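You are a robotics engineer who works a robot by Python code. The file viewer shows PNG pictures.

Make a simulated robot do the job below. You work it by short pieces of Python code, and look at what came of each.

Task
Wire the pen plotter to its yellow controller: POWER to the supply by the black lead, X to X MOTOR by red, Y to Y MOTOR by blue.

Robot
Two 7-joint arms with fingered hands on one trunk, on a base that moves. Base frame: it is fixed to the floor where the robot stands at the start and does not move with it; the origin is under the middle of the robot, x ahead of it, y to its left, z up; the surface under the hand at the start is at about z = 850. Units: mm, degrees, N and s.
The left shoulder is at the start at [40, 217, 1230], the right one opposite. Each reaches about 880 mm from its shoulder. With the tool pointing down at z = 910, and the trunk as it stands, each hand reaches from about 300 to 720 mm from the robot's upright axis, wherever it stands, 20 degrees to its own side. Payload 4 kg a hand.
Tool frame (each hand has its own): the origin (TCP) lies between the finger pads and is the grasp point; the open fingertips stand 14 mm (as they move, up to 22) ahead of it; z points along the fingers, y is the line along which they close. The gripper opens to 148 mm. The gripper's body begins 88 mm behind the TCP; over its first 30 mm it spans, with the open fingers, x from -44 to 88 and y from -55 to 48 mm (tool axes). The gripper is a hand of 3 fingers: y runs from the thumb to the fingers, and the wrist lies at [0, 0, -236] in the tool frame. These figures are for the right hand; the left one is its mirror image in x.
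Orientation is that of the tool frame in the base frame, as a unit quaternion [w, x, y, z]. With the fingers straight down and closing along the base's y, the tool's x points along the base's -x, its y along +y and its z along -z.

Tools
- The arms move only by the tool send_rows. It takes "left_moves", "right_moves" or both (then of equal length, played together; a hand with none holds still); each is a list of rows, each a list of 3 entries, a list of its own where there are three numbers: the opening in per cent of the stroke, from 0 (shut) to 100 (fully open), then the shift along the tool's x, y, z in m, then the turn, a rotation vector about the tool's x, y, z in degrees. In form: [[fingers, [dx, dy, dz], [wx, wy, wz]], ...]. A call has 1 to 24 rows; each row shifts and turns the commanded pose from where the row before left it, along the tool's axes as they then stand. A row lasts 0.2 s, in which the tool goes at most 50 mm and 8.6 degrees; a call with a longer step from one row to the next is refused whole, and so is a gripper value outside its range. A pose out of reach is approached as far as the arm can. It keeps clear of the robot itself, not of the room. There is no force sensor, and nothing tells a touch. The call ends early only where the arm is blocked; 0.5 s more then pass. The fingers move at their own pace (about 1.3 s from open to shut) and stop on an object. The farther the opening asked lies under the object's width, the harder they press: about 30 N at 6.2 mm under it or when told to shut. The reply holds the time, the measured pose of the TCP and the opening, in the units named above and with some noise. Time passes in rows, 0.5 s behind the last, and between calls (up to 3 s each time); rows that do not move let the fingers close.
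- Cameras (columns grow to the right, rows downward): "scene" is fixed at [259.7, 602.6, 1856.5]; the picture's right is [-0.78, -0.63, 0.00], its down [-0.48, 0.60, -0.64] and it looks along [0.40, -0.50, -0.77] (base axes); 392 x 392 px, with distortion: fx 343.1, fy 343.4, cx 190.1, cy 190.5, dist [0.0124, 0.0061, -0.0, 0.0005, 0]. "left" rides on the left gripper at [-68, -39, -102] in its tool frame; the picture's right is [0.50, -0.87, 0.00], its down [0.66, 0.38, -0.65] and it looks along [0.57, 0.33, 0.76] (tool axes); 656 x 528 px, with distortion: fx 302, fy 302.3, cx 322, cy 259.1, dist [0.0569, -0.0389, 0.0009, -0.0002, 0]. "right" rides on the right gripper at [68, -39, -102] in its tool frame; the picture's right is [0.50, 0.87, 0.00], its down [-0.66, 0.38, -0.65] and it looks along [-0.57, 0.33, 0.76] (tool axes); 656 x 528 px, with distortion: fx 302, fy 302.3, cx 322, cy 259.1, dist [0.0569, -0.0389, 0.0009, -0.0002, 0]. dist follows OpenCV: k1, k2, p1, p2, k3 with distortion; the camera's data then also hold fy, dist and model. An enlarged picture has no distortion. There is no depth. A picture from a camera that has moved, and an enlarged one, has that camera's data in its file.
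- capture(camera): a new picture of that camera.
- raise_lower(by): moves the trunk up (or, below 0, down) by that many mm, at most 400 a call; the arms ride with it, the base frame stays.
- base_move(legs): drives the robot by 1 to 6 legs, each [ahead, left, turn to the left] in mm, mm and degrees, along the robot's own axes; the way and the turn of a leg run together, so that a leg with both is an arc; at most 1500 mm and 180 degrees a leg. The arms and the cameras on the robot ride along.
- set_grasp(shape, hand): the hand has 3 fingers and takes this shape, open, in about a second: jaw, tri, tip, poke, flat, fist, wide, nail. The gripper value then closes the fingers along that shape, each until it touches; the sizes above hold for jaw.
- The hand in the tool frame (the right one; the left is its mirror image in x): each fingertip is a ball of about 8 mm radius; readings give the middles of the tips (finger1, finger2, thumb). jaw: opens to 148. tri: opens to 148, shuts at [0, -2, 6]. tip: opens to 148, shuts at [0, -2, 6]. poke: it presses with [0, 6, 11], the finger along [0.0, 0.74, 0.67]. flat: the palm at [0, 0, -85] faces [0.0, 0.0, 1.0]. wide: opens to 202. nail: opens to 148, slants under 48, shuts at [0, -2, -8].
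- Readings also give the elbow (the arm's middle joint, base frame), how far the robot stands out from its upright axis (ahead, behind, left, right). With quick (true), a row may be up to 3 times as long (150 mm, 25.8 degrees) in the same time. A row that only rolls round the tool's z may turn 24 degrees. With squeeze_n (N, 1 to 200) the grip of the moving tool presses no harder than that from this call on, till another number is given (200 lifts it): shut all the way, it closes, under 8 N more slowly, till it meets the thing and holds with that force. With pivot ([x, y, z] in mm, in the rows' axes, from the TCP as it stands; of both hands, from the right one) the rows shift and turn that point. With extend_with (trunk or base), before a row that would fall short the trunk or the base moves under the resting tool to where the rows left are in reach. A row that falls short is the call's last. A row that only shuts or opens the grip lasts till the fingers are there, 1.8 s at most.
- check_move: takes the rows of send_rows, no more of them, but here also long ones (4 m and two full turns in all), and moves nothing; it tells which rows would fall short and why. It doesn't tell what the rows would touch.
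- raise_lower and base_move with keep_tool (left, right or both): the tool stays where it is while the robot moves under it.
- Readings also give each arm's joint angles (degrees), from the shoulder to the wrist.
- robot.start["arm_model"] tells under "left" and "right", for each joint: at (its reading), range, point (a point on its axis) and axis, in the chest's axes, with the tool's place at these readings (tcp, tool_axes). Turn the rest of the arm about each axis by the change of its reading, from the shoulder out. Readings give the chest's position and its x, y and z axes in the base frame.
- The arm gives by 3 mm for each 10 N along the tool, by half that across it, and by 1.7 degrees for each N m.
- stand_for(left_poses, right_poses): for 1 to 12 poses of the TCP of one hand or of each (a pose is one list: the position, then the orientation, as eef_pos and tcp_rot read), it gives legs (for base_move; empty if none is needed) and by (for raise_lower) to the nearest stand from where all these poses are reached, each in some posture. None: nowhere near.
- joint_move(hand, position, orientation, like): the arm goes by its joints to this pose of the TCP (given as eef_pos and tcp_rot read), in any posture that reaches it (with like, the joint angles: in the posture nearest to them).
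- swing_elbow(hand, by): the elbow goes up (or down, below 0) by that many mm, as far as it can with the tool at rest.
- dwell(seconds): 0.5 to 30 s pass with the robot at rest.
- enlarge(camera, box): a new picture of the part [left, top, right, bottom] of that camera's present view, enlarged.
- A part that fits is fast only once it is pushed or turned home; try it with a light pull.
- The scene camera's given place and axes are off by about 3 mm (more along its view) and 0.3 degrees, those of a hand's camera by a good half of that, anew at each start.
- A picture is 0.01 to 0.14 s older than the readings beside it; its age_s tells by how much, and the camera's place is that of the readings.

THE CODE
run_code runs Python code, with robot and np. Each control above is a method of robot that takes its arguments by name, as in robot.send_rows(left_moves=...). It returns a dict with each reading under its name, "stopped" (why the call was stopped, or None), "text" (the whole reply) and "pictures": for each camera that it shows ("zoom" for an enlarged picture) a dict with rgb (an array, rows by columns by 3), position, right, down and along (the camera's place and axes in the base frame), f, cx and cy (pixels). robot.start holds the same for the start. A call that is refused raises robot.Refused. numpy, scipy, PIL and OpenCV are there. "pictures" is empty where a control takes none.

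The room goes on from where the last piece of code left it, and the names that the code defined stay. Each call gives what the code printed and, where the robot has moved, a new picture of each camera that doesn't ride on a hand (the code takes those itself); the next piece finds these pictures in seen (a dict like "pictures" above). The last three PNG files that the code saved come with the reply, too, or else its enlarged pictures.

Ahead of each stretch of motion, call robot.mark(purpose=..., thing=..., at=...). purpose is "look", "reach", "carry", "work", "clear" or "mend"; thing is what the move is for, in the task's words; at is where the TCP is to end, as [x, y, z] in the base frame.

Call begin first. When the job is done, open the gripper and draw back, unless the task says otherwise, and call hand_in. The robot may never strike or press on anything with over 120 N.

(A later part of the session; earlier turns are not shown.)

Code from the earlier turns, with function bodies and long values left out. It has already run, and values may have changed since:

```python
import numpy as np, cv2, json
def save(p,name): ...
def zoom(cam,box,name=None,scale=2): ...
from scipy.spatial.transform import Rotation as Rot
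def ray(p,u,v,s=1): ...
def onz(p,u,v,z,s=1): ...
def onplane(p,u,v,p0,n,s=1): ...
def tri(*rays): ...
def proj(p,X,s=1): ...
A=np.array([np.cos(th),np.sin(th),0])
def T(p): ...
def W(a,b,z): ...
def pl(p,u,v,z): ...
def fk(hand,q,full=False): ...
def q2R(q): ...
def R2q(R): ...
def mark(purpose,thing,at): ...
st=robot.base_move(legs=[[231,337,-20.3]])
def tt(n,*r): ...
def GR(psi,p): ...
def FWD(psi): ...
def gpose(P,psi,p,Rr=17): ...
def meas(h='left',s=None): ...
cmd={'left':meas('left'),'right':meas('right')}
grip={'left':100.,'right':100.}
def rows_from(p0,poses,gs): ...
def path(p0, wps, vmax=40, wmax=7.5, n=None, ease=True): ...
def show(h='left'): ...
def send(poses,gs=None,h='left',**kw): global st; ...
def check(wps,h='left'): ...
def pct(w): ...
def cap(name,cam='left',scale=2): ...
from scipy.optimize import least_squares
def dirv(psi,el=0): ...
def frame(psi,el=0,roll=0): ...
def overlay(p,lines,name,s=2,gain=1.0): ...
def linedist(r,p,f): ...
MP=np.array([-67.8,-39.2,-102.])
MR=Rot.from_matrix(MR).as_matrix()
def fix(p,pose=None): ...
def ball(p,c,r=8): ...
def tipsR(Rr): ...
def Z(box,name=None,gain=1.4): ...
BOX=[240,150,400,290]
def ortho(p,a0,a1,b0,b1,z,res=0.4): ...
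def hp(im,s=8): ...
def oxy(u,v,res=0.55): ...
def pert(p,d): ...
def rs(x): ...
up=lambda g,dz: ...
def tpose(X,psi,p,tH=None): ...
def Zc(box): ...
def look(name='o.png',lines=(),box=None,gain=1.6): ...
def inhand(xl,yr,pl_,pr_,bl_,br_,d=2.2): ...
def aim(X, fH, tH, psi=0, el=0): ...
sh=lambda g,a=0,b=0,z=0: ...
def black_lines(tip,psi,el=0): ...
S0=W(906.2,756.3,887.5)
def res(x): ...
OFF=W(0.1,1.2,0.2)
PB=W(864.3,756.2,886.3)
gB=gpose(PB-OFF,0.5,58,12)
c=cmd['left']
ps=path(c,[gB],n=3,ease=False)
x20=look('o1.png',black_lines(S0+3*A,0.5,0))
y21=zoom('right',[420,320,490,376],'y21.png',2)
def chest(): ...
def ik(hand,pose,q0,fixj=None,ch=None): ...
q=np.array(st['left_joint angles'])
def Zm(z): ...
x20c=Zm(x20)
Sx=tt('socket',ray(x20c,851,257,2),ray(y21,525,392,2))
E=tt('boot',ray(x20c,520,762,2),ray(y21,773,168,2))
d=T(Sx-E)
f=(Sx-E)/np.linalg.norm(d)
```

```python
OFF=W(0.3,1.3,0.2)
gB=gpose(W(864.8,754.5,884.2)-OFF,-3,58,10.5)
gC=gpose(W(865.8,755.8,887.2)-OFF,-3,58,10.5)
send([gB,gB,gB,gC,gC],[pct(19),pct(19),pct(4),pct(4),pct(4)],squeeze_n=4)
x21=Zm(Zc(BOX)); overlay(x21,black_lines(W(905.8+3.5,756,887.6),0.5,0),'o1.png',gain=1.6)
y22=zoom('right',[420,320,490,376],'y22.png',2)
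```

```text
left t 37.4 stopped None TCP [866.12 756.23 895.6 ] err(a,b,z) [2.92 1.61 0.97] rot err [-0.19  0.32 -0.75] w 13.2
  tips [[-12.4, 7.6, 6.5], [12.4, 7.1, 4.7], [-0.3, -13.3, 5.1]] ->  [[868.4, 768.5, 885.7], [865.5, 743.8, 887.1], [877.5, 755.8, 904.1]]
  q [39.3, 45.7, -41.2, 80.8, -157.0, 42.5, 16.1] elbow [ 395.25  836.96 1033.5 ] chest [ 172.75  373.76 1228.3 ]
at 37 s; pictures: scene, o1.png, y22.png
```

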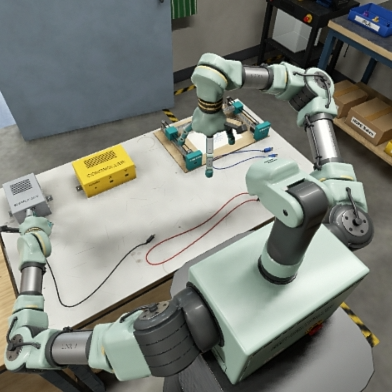

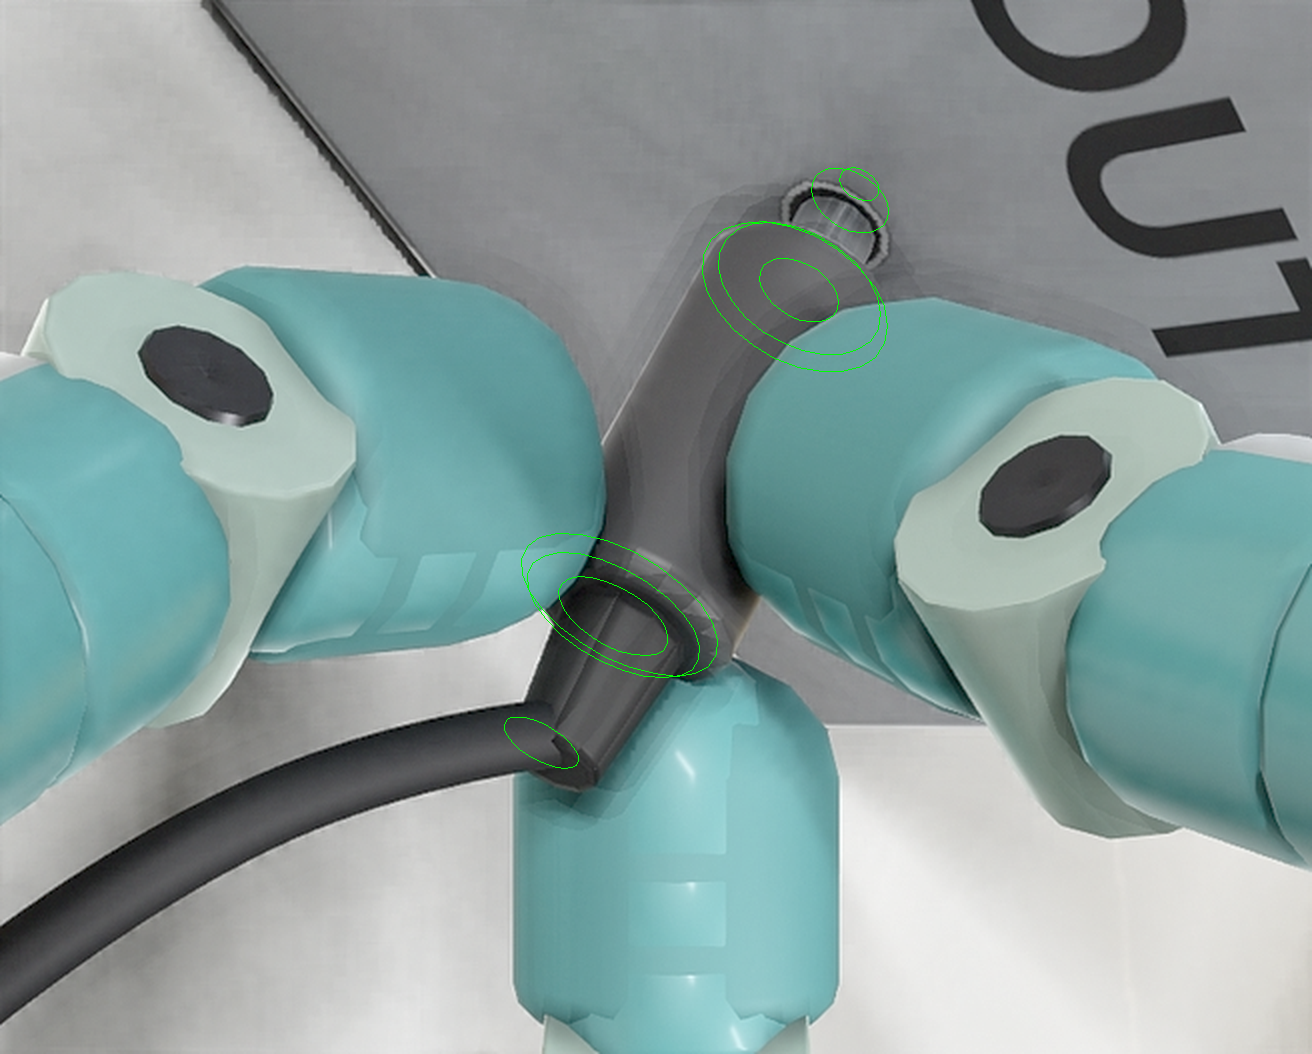

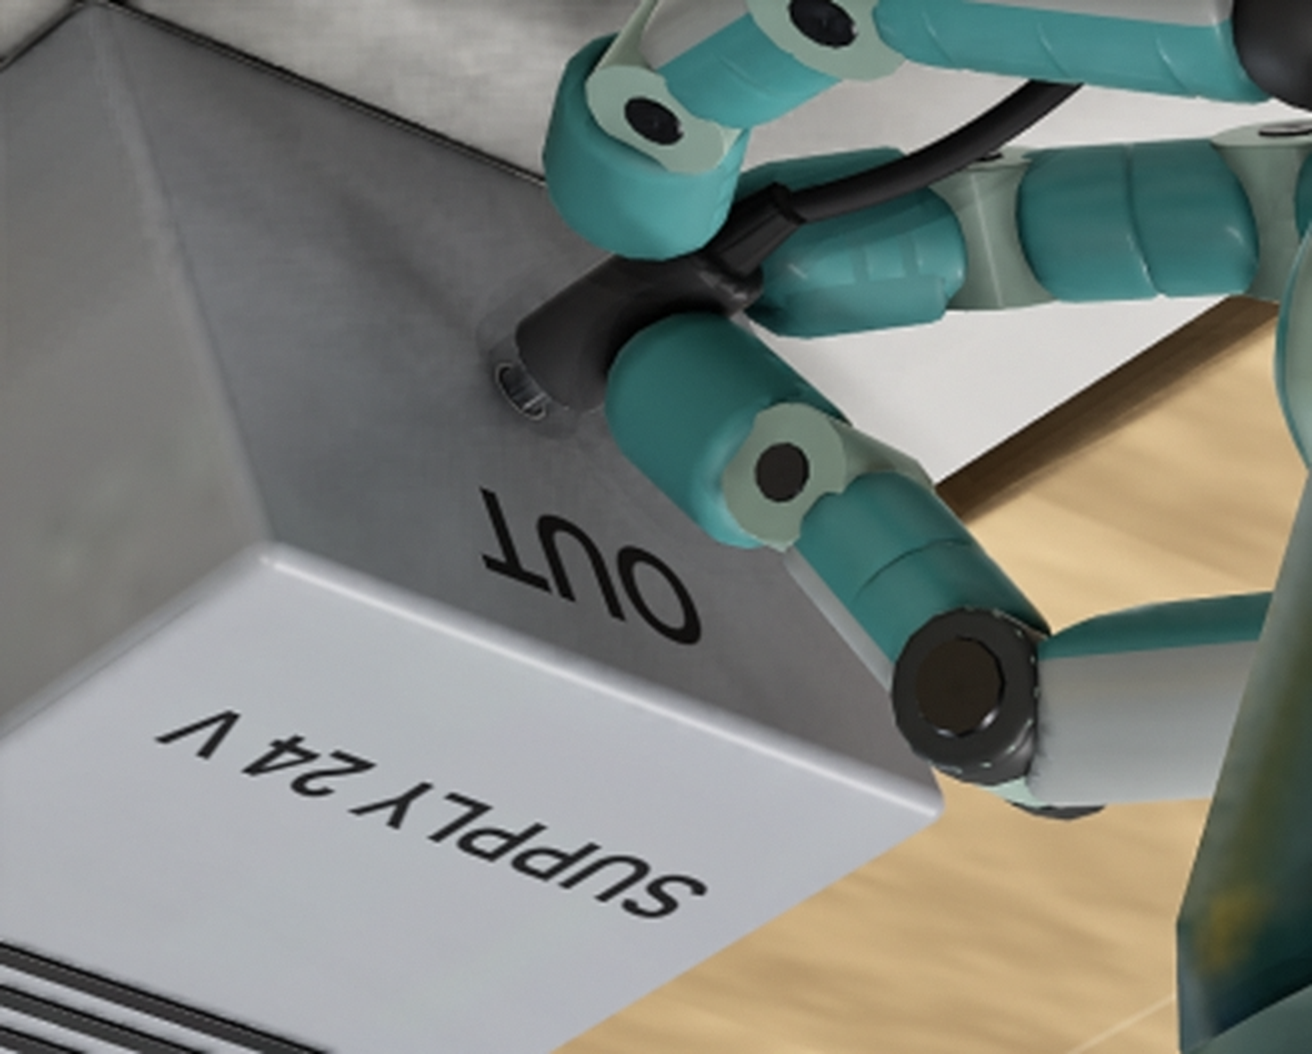

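```python
Sx=tt('socket',ray(x21,835,226,2),ray(y22,521,392,2))
E=tt('boot',ray(x21,574,765,2),ray(y22,790,205,2)); d=T(Sx-E); print(d,np.degrees(d[1:]/d[0]),47-np.linalg.norm(d))
c=cmd['left']; db=(d[1]-0.4)*0.85; dz=d[2]*0.85
print(db,dz)
mark('work','black lead plug into the supply',sh(c,10)[0])
g1=sh(c,0,db,dz)
send([sh(g1,1),sh(g1,3.5),sh(g1,6),sh(g1,8.5),sh(g1,11)],squeeze_n=8)
x22=Zm(Zc(BOX)); overlay(x22,black_lines(W(905.8+10,756,887.6),0.5,0),'o1.png',gain=1.6)
y23=zoom('right',[420,320,490,376],'y23.png',2)
```

```text
socket [905.56 755.91 887.62] [0.22, 0.22]
boot [861.89 753.93 889.03] [0.18, 0.18]
[43.67  1.98 -1.41] [ 2.6  -1.85] 3.2633759070082036
1.346742748272577 -1.199999732547343
left t 39.1 stopped None TCP [876.13 757.72 896.2 ] err(a,b,z) [1.93 1.75 2.77] rot err [-0.07  0.41 -0.5 ] w 11.6
  tips [[-10.5, 8.2, 5.1], [10.5, 7.5, 4.7], [0.4, -8.2, 3.3]] ->  [[876.7, 768.2, 886.5], [875.4, 747.2, 887.4], [883.3, 756.9, 901.4]]
  q [40.8, 44.6, -41.8, 77.9, -155.6, 41.7, 14.6] elbow [ 398.55  833.82 1033.1 ] chest [ 169.92  373.34 1228.4 ]
at 39 s; pictures: scene, o1.png, y23.png
```

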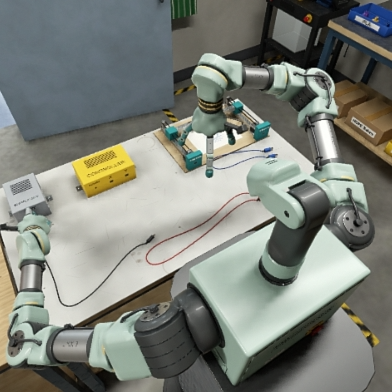

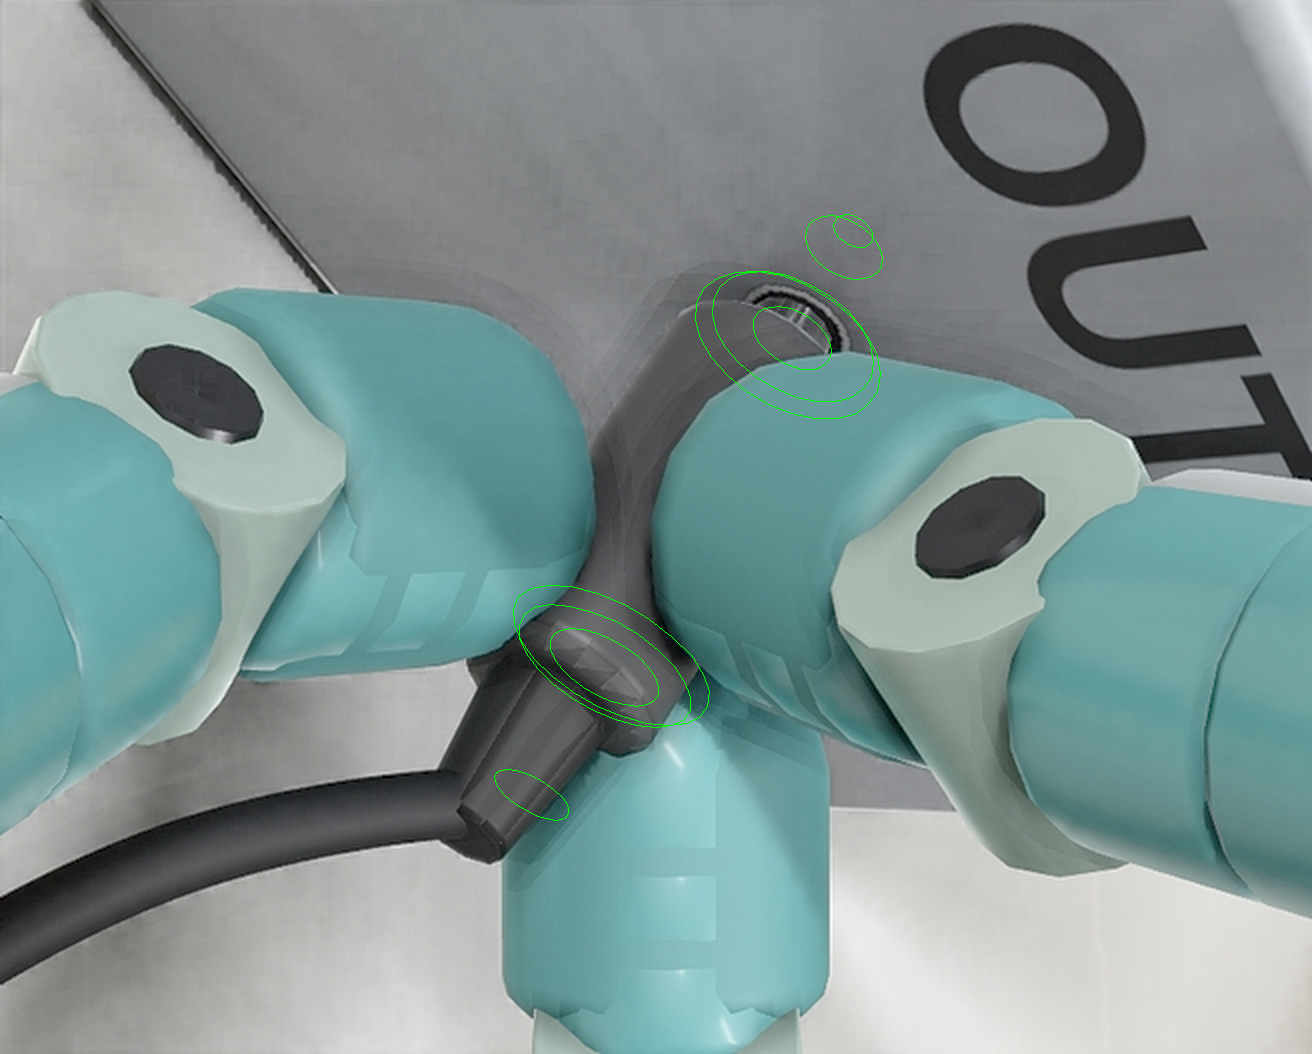

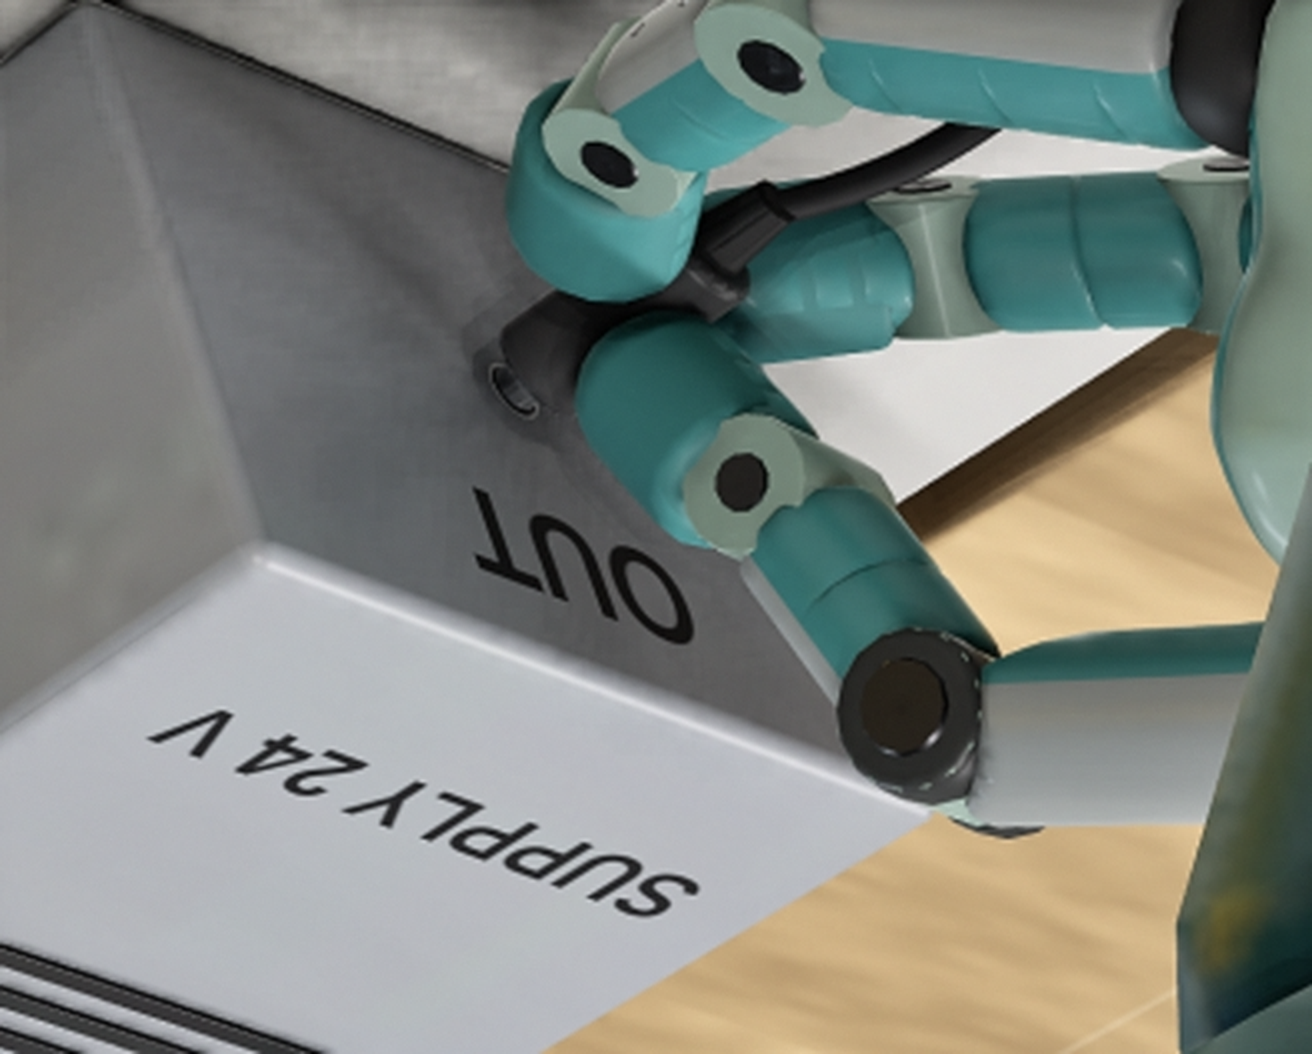

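```python
print(st['text'])
Sx=tt('socket',ray(x22,795,330,2),ray(y23,514,391,2))
E=tt('boot',ray(x22,481,836,2),ray(y23,777,203,2)); d=T(Sx-E); print(d,np.degrees(d[1:]/d[0]),47-np.linalg.norm(d))
x23=Zm(Zc([310,160,370,210])); overlay(x23,[],'o1.png',gain=2)
print(y22['position'],y23['position'])
```

```text
time_s: 39.1
left_eef_pos: [1085.3, 404.8, 896.2]
left_tcp_rot: [0.262, -0.478, 0.734, -0.404]
left_width: 11.6
left_shape: jaw
left_fingertips: [[-10.5, 8.2, 5.1], [10.5, 7.5, 4.7], [0.4, -8.2, 3.3]]
left_joint angles: [40.8, 44.6, -41.8, 77.9, -155.6, 41.7, 14.6]
left_elbow: [664.2, 642.6, 1033.1]
right_eef_pos: [652.3, 24.6, 1189.0]
right_tcp_rot: [-0.001, 0.175, 0.985, 0.001]
right_width: 147.9
right_shape: jaw
right_fingertips: [[71.0, 40.3, 5.8], [-71.3, 40.7, 6.4], [0.1, -81.5, 5.2]]
right_joint angles: [109.2, 30.9, -78.9, 104.4, -117.4, 133.4, 118.8]
right_elbow: [484.4, -184.0, 1341.7]
left joints allow a turn about the tool's z of: [230.0, -200.0]
trunk travel left (down, up): [-400.0, 106.0]
robot x, y, heading: [287.2, 290.3, -20.0]
stands out: [726.0, 276.0, 537.0, 444.0]
chest position: [289.4, 290.7, 1228.4]
chest axes: [[0.9393, -0.3431, -0.0023], [0.3431, 0.9393, -0.0008], [0.0024, -0.0001, 1.0]]
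socket [903.88 757.27 888.29] [1.36, 1.36]
boot [862.79 757.76 886.99] [1.9, 1.9]
[41.1  -0.49  1.3 ] [-0.68  1.81] 5.878854354783371
[ 576.7    9.7 1291.3] [ 575.4   12.2 1292.7]
at 39 s; pictures: o1.png
```

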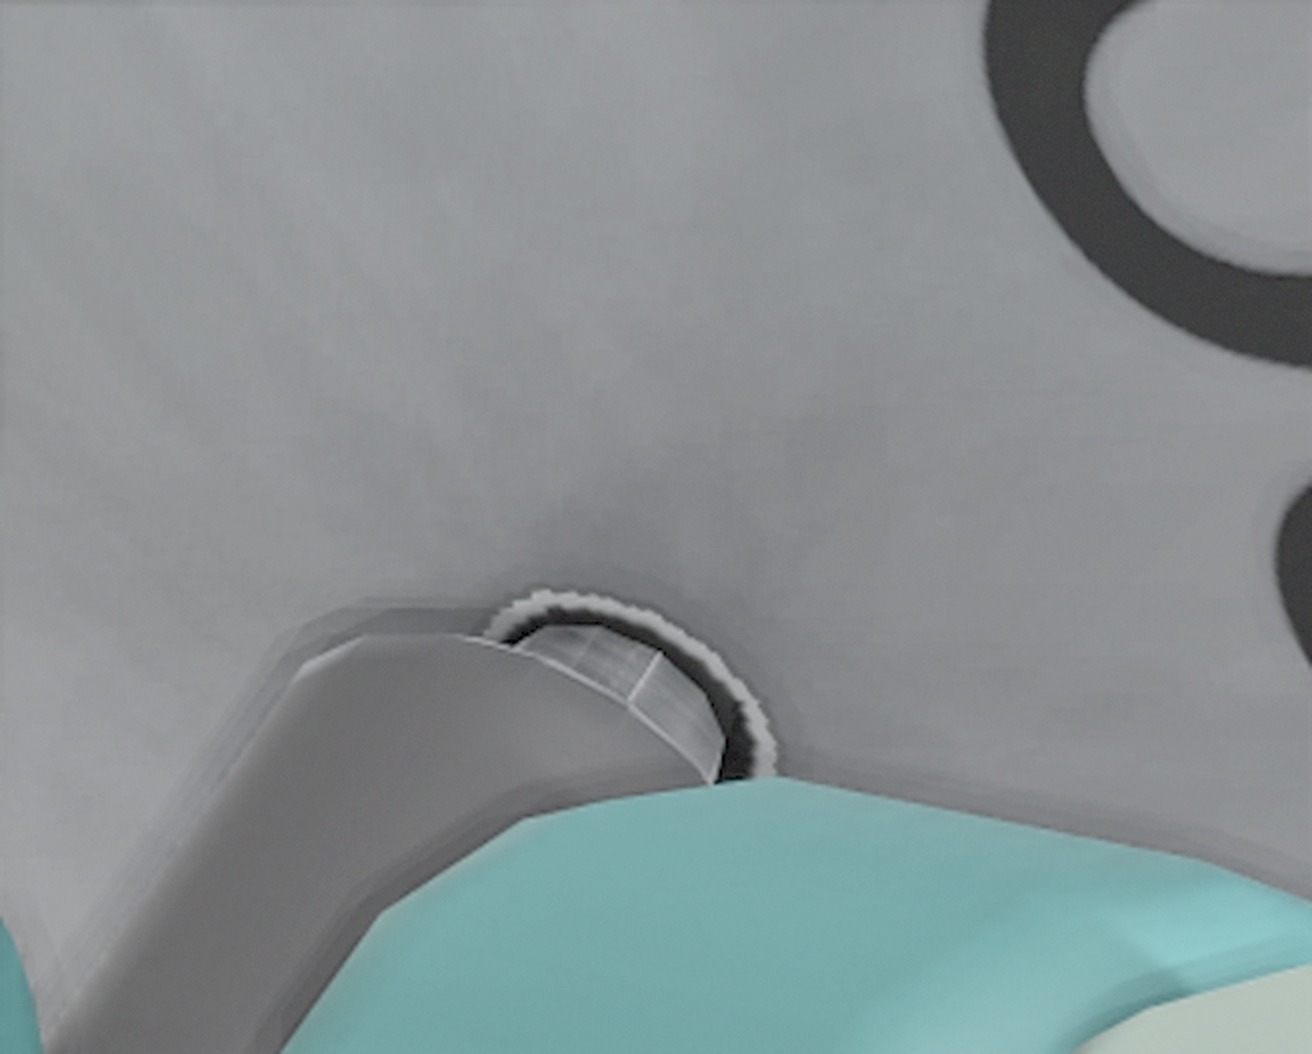

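```python
c=cmd['left']
send([sh(c,0.5),sh(c,1),sh(c,2),sh(c,4),sh(c,6),sh(c,7.5)],squeeze_n=25)
x24=Zm(Zc(BOX)); overlay(x24,[],'o1.png',gain=1.6)
y24=zoom('right',[420,320,490,376],'y24.png',2)
```

```text
left t 40.9 stopped None TCP [881.3  757.29 896.3 ] err(a,b,z) [-0.39  1.33  2.87] rot err [-0.21  0.39 -0.58] w 12.9
  tips [[-9.7, 8.2, 5.1], [9.2, 6.9, 4.5], [0.7, -5.8, 0.9]] ->  [[881.8, 766.9, 886.6], [880.8, 748.1, 888.1], [885.1, 756.4, 900.7]]
  q [42.0, 43.9, -42.3, 76.2, -154.5, 41.4, 13.5] elbow [ 408.64  828.5  1038.6 ] chest [ 171.14  372.94 1228.6 ]
at 41 s; pictures: scene, o1.png, y24.png
```

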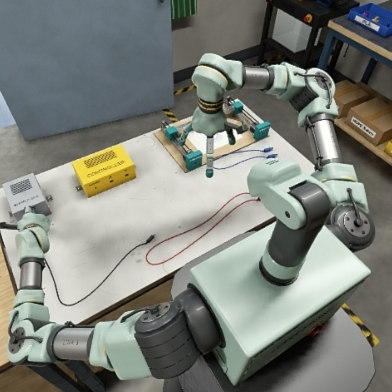

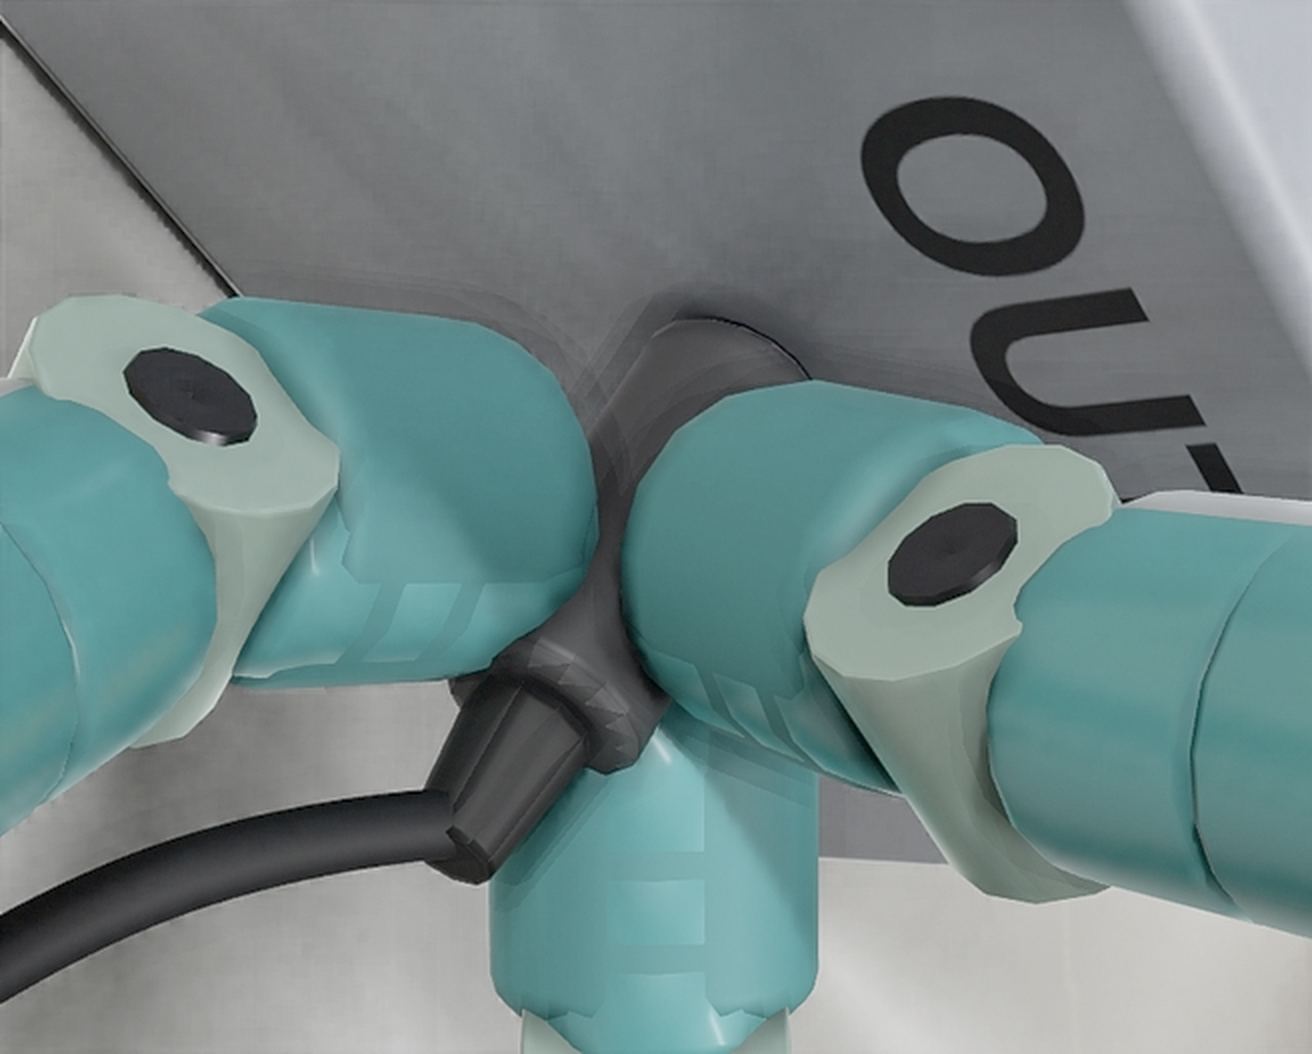

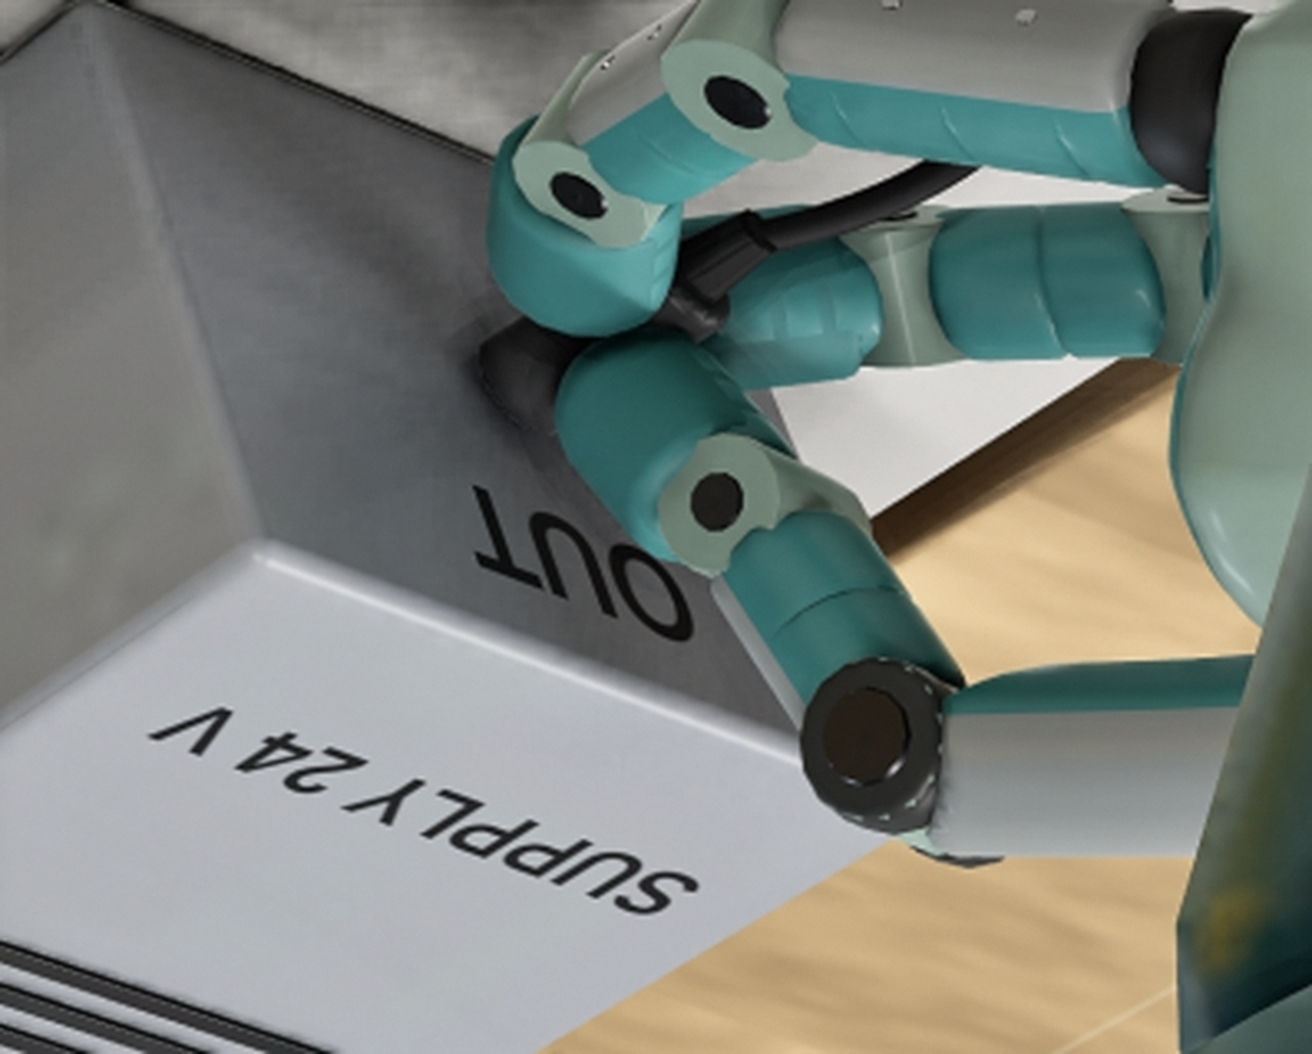

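```python
x25=Zm(Zc([305,165,365,215])); overlay(x25,[],'o1.png',gain=2)
E=tt('boot',ray(x24,468,857,2),ray(y24,760,230,2))
Sx=tt('socket',ray(x24,*proj(x24,W(905.6,756,887.7),2)[0],2),ray(y24,514,390,2)); d=T(Sx-E); print(d,np.degrees(d[1:]/d[0]),47-np.linalg.norm(d))
overlay(x24,black_lines(W(905.6+10,756,887.7),0.5,0),'o2.png',gain=1.6)
```

```text
boot [866.37 758.24 888.53] [1.81, 1.81]
socket [903.54 757.08 888.38] [1.09, 1.09]
[37.17 -1.16 -0.15] [-1.79 -0.22] 9.811478108413148
at 41 s; pictures: o1.png, o2.png
```

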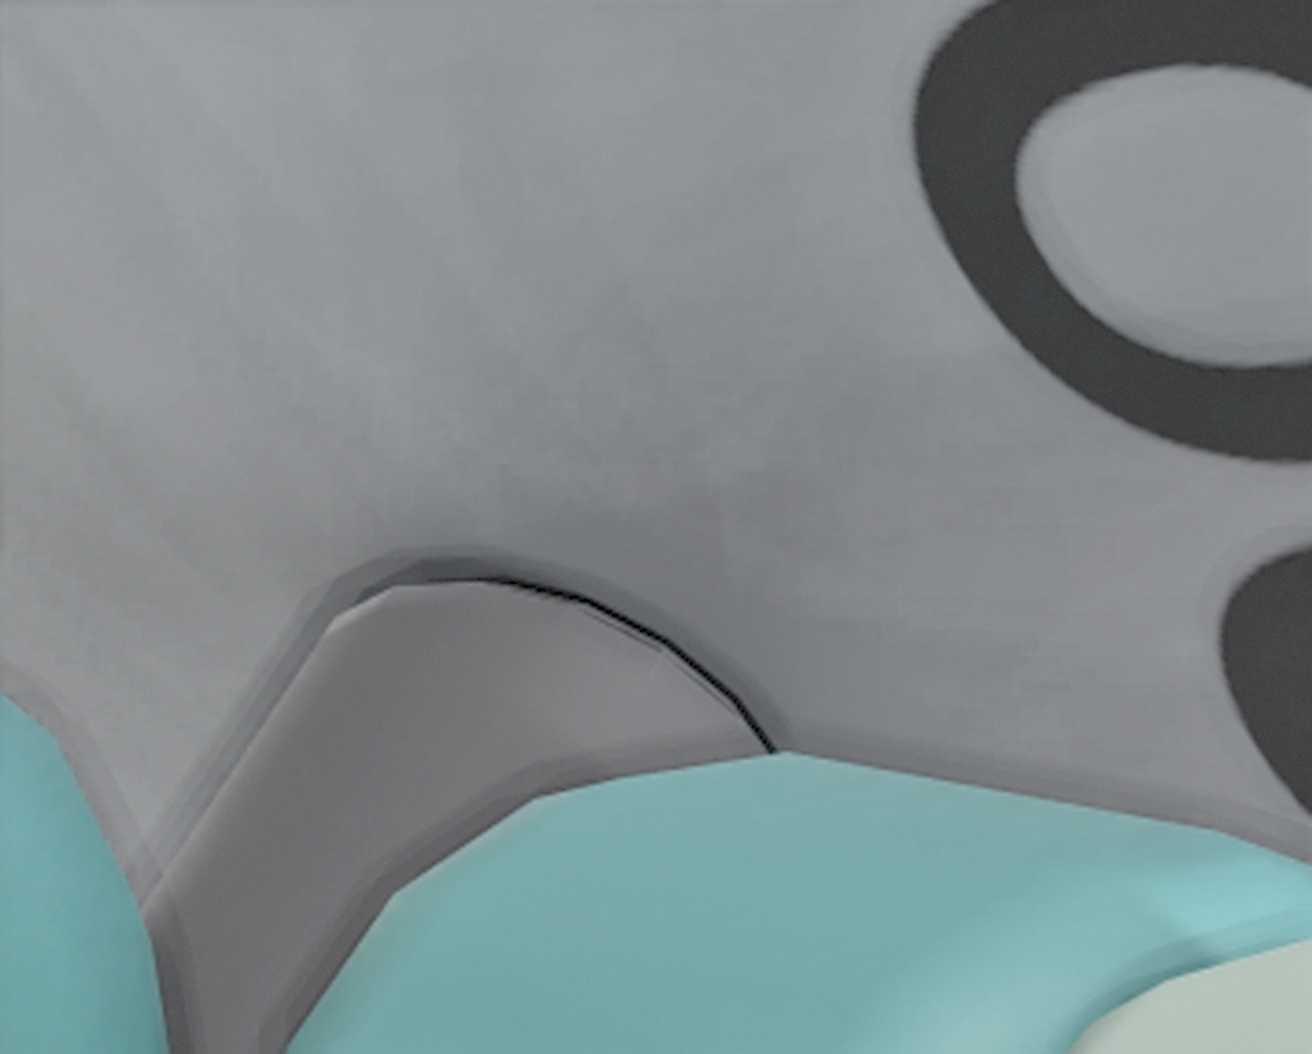

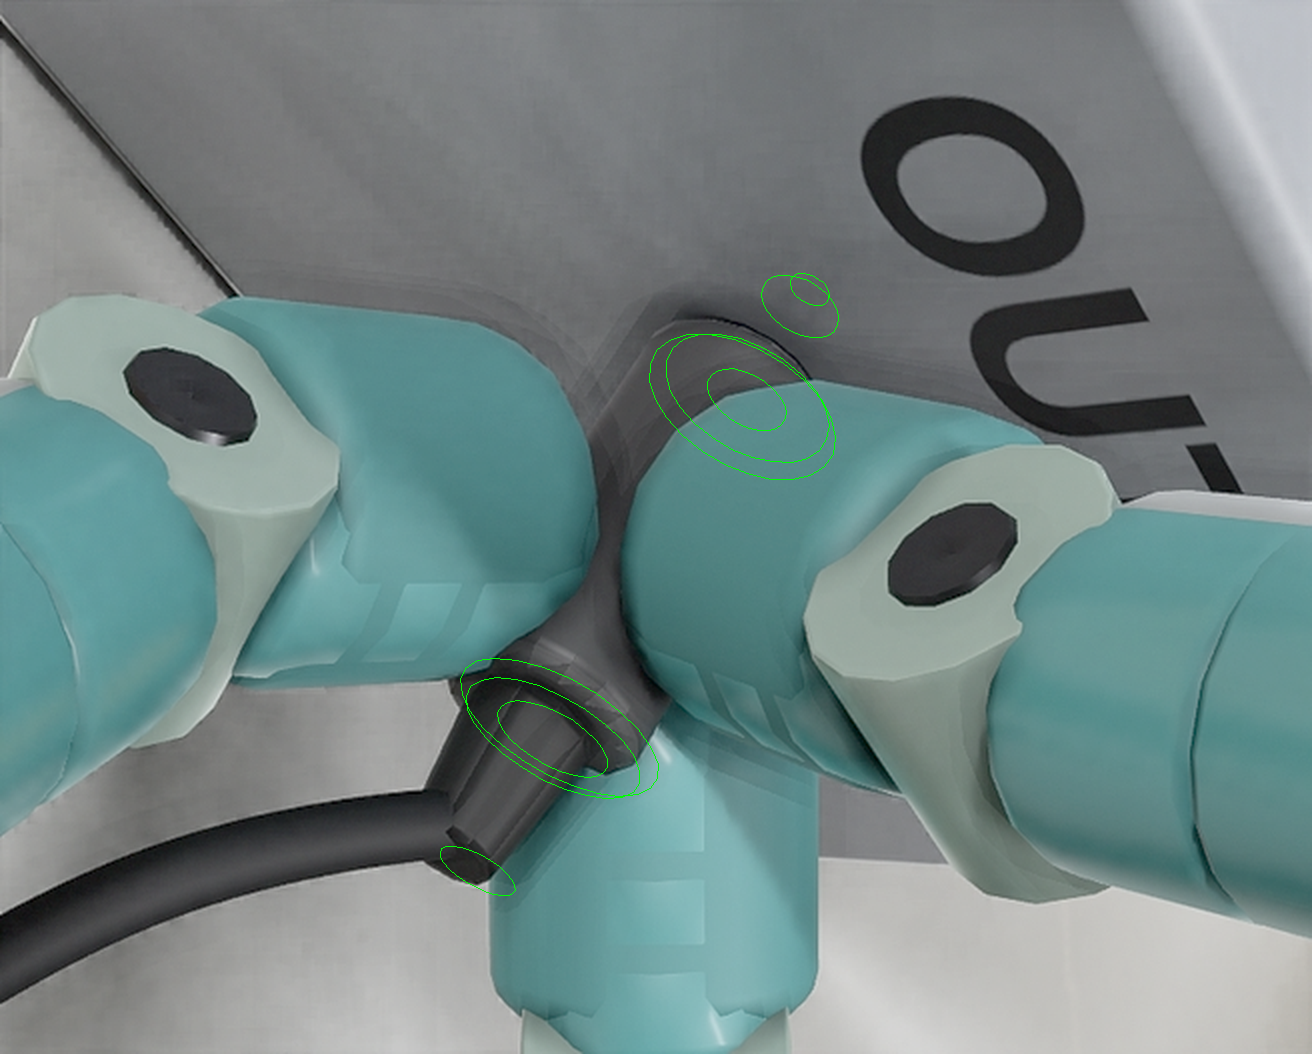

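```python
c=cmd['left']
send([sh(c,2.5),sh(c,2.5),sh(c,0),sh(c,-3),sh(c,-5.3)])
x26=Zm(Zc([305,165,365,215])); overlay(x26,[],'o1.png',gain=2)
y25=zoom('right',[420,320,490,376],'y25.png',2)
```

```text
left t 42.3 stopped None TCP [880.95 756.52 896.5 ] err(a,b,z) [4.55 0.55 3.07] rot err [-0.28  0.19 -0.73] w 13.5
  tips [[-10.5, 6.9, 5.2], [9.5, 6.6, 3.7], [-0.4, -5.5, 0.8]] ->  [[882.4, 766.9, 887.8], [879.9, 747.0, 889.0], [884.6, 756.7, 900.7]]
  q [41.4, 44.2, -41.9, 77.1, -155.1, 41.5, 13.9] elbow [ 405.86  832.8  1035.8 ] chest [ 173.21  373.39 1227.3 ]
at 42 s; pictures: scene, o1.png, y25.png
```

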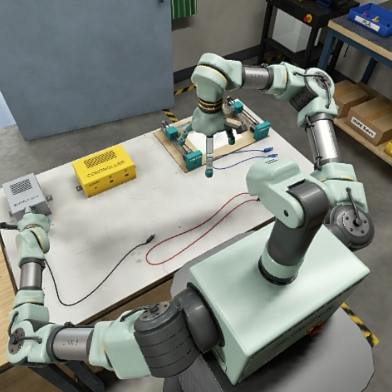

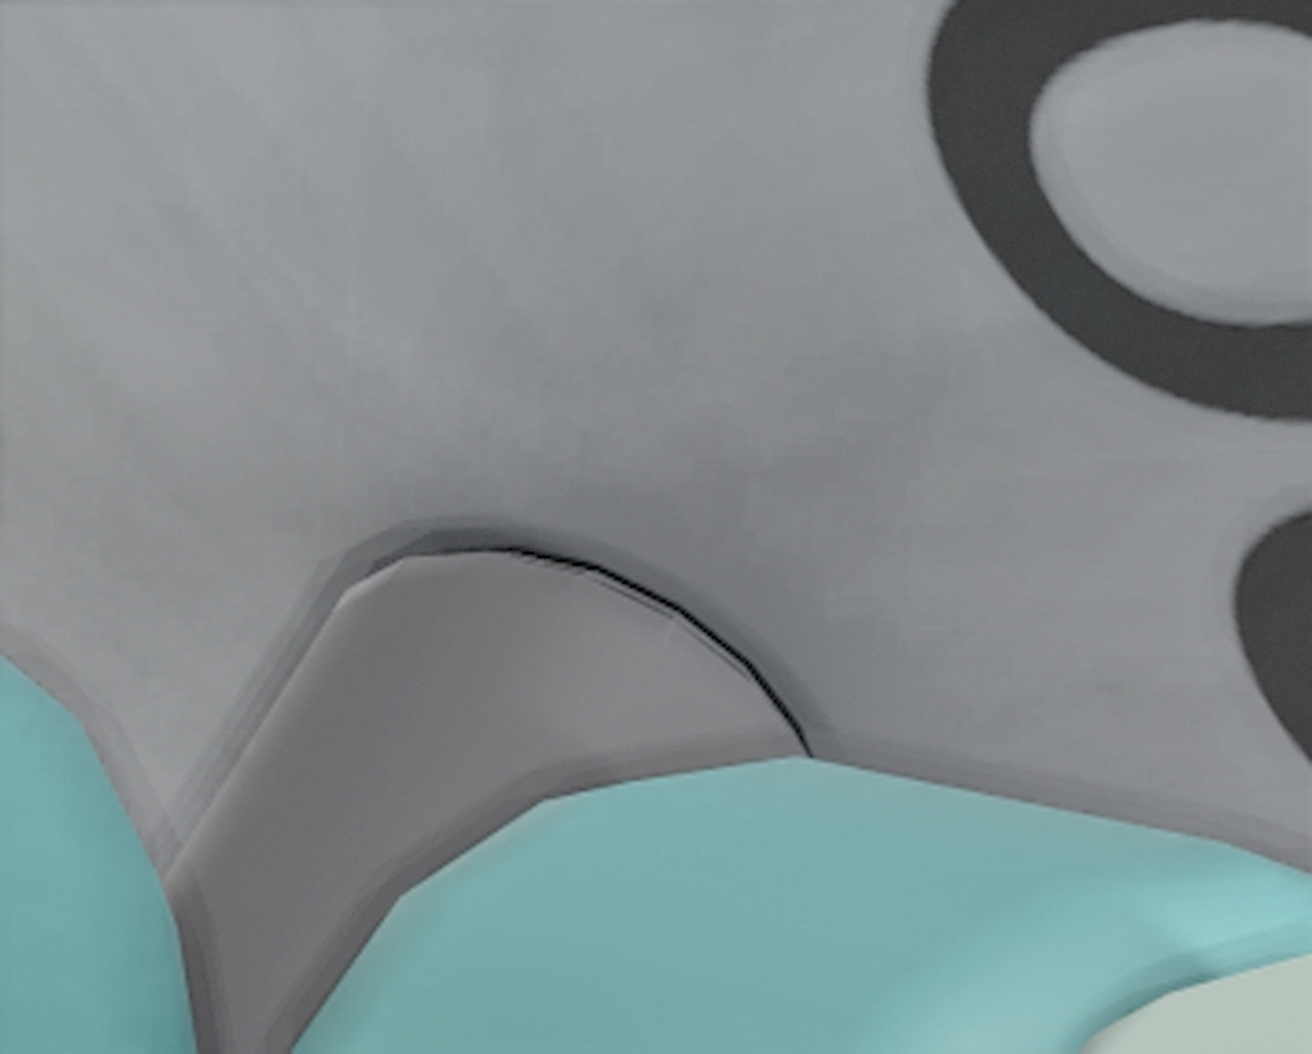

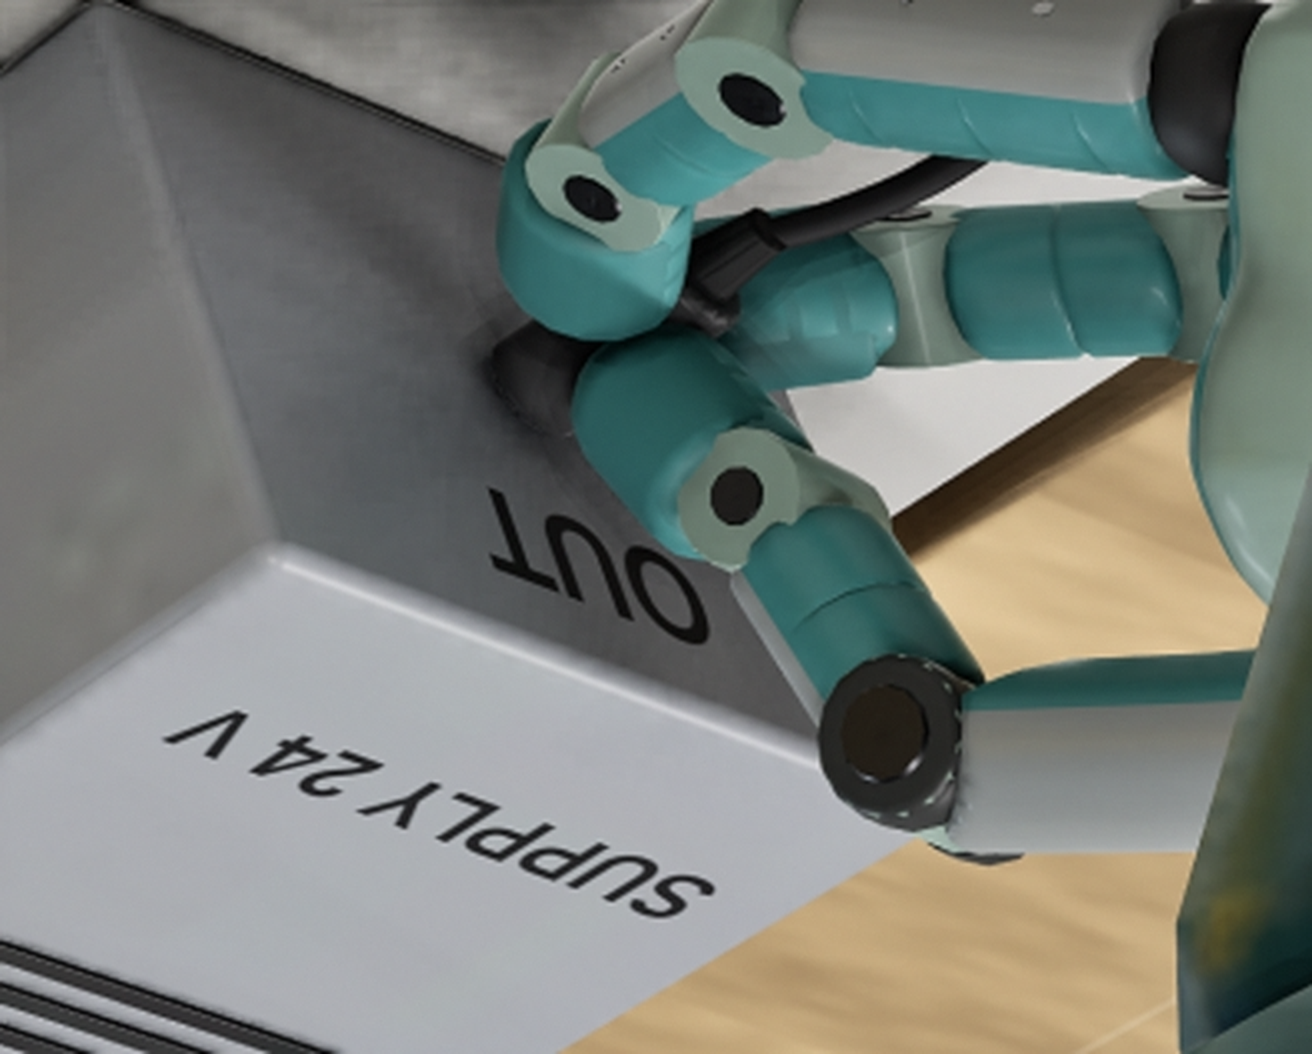

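```python
def seq(wps): return check(wps)
wps=[gpose(W(850,756,900),-3,58),gpose(W(760,640,920),-35,58),gpose(W(625,455,880),-68,58),gpose(W(625,455,859),-68,58),gpose(W(700,490,900),-40,58),gpose(W(840,527,890),0,58),gpose(W(880,527,890),0,58)]
ps=path(cmd['left'],wps,vmax=48,wmax=8.3); print(len(ps))
r=check(ps[:24]); r=check(wps)
q=np.array(st['left_joint angles'])
for nm,g_ in dict(pick=wps[3],power=wps[-1],X=gpose(W(880,465,890),0,58),red=gpose(W(615,10,859),-85,58)).items():
    print(nm)
    for j3 in (-10,-40,-70,-100):
        q0=np.array([45,40,j3,85,-170 if nm in('power','X') else -120,45,10.]); s_=ik('left',g_,q0,(2,j3)); print('  ',s_[0].round(0),s_[1].round(0),round(s_[2],2))
```

```text
26
left hand would fall short: row 20, 21, 22, 23, 24 (row 20: joint 5 at its end (1 is at the shoulder); short by 20.0 mm and 6.0 degrees; another posture of the arm reaches the last pose; with extend_with the robot looks for a place from which the rows are in reach)
left fingertips at the last pose, as now bent (base frame): [[973.0, 213.0, 895.0], [965.0, 194.0, 897.0], [973.0, 202.0, 908.0]]
left hand would fall short: row 6, 7 (row 6: joint 5 at its end (1 is at the shoulder); short by 119.0 mm and 33.0 degrees; another posture of the arm reaches the last pose; with extend_with the robot looks for a place from which the rows are in reach)
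left fingertips at the last pose, as now bent (base frame): [[1014.0, 197.0, 895.0], [1006.0, 178.0, 897.0], [1013.0, 186.0, 908.0]]
pick
   [  10.   20.  -10.  111. -141.   90.  -72.] [298. 709. 894.] 0.0
   [  22.   42.  -40.  111. -120.   55.  -48.] [335. 818. 972.] 0.0
   [  41.   51.  -70.  111. -111.   31.  -33.] [ 380.  857. 1046.] 0.0
   [  63.   52. -100.  111. -113.   12.  -13.] [ 423.  861. 1111.] 0.0
power
   [  31.   -2.  -10.   85. -206.   69.   -7.] [421. 575. 931.] 0.0
   [  40.   17.  -40.   85. -199.   71.   23.] [451. 679. 970.] 0.0
   [  55.   27.  -70.   85. -192.   69.   49.] [ 490.  731. 1043.] 0.0
   [  73.   28. -100.   85. -186.   65.   74.] [ 525.  738. 1123.] 0.0
X
   [  32.  -10.  -10.   82. -214.   68.   -5.] [420. 522. 938.] 0.0
   [  40.    8.  -40.   82. -206.   74.   22.] [459. 625. 965.] 0.0
   [  55.   19.  -70.   82. -196.   74.   48.] [ 504.  682. 1034.] 0.0
   [  73.   20. -100.   82. -187.   70.   74.] [ 542.  690. 1117.] 0.0
red
   [  26.  -40.  -10.   58. -316.  281. -225.] [355. 349. 995.] 0.0
   [  34.  -26.  -40.   58. -154.   65.  -65.] [405. 412. 977.] 0.0
   [  48.  -17.  -70.   58. -126.   45.  -43.] [ 468.  457. 1008.] 0.0
   [  64.  -16. -100.   58. -266.  -21.  164.] [ 515.  464. 1075.] 0.0
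at 42 s; pictures: scene
```

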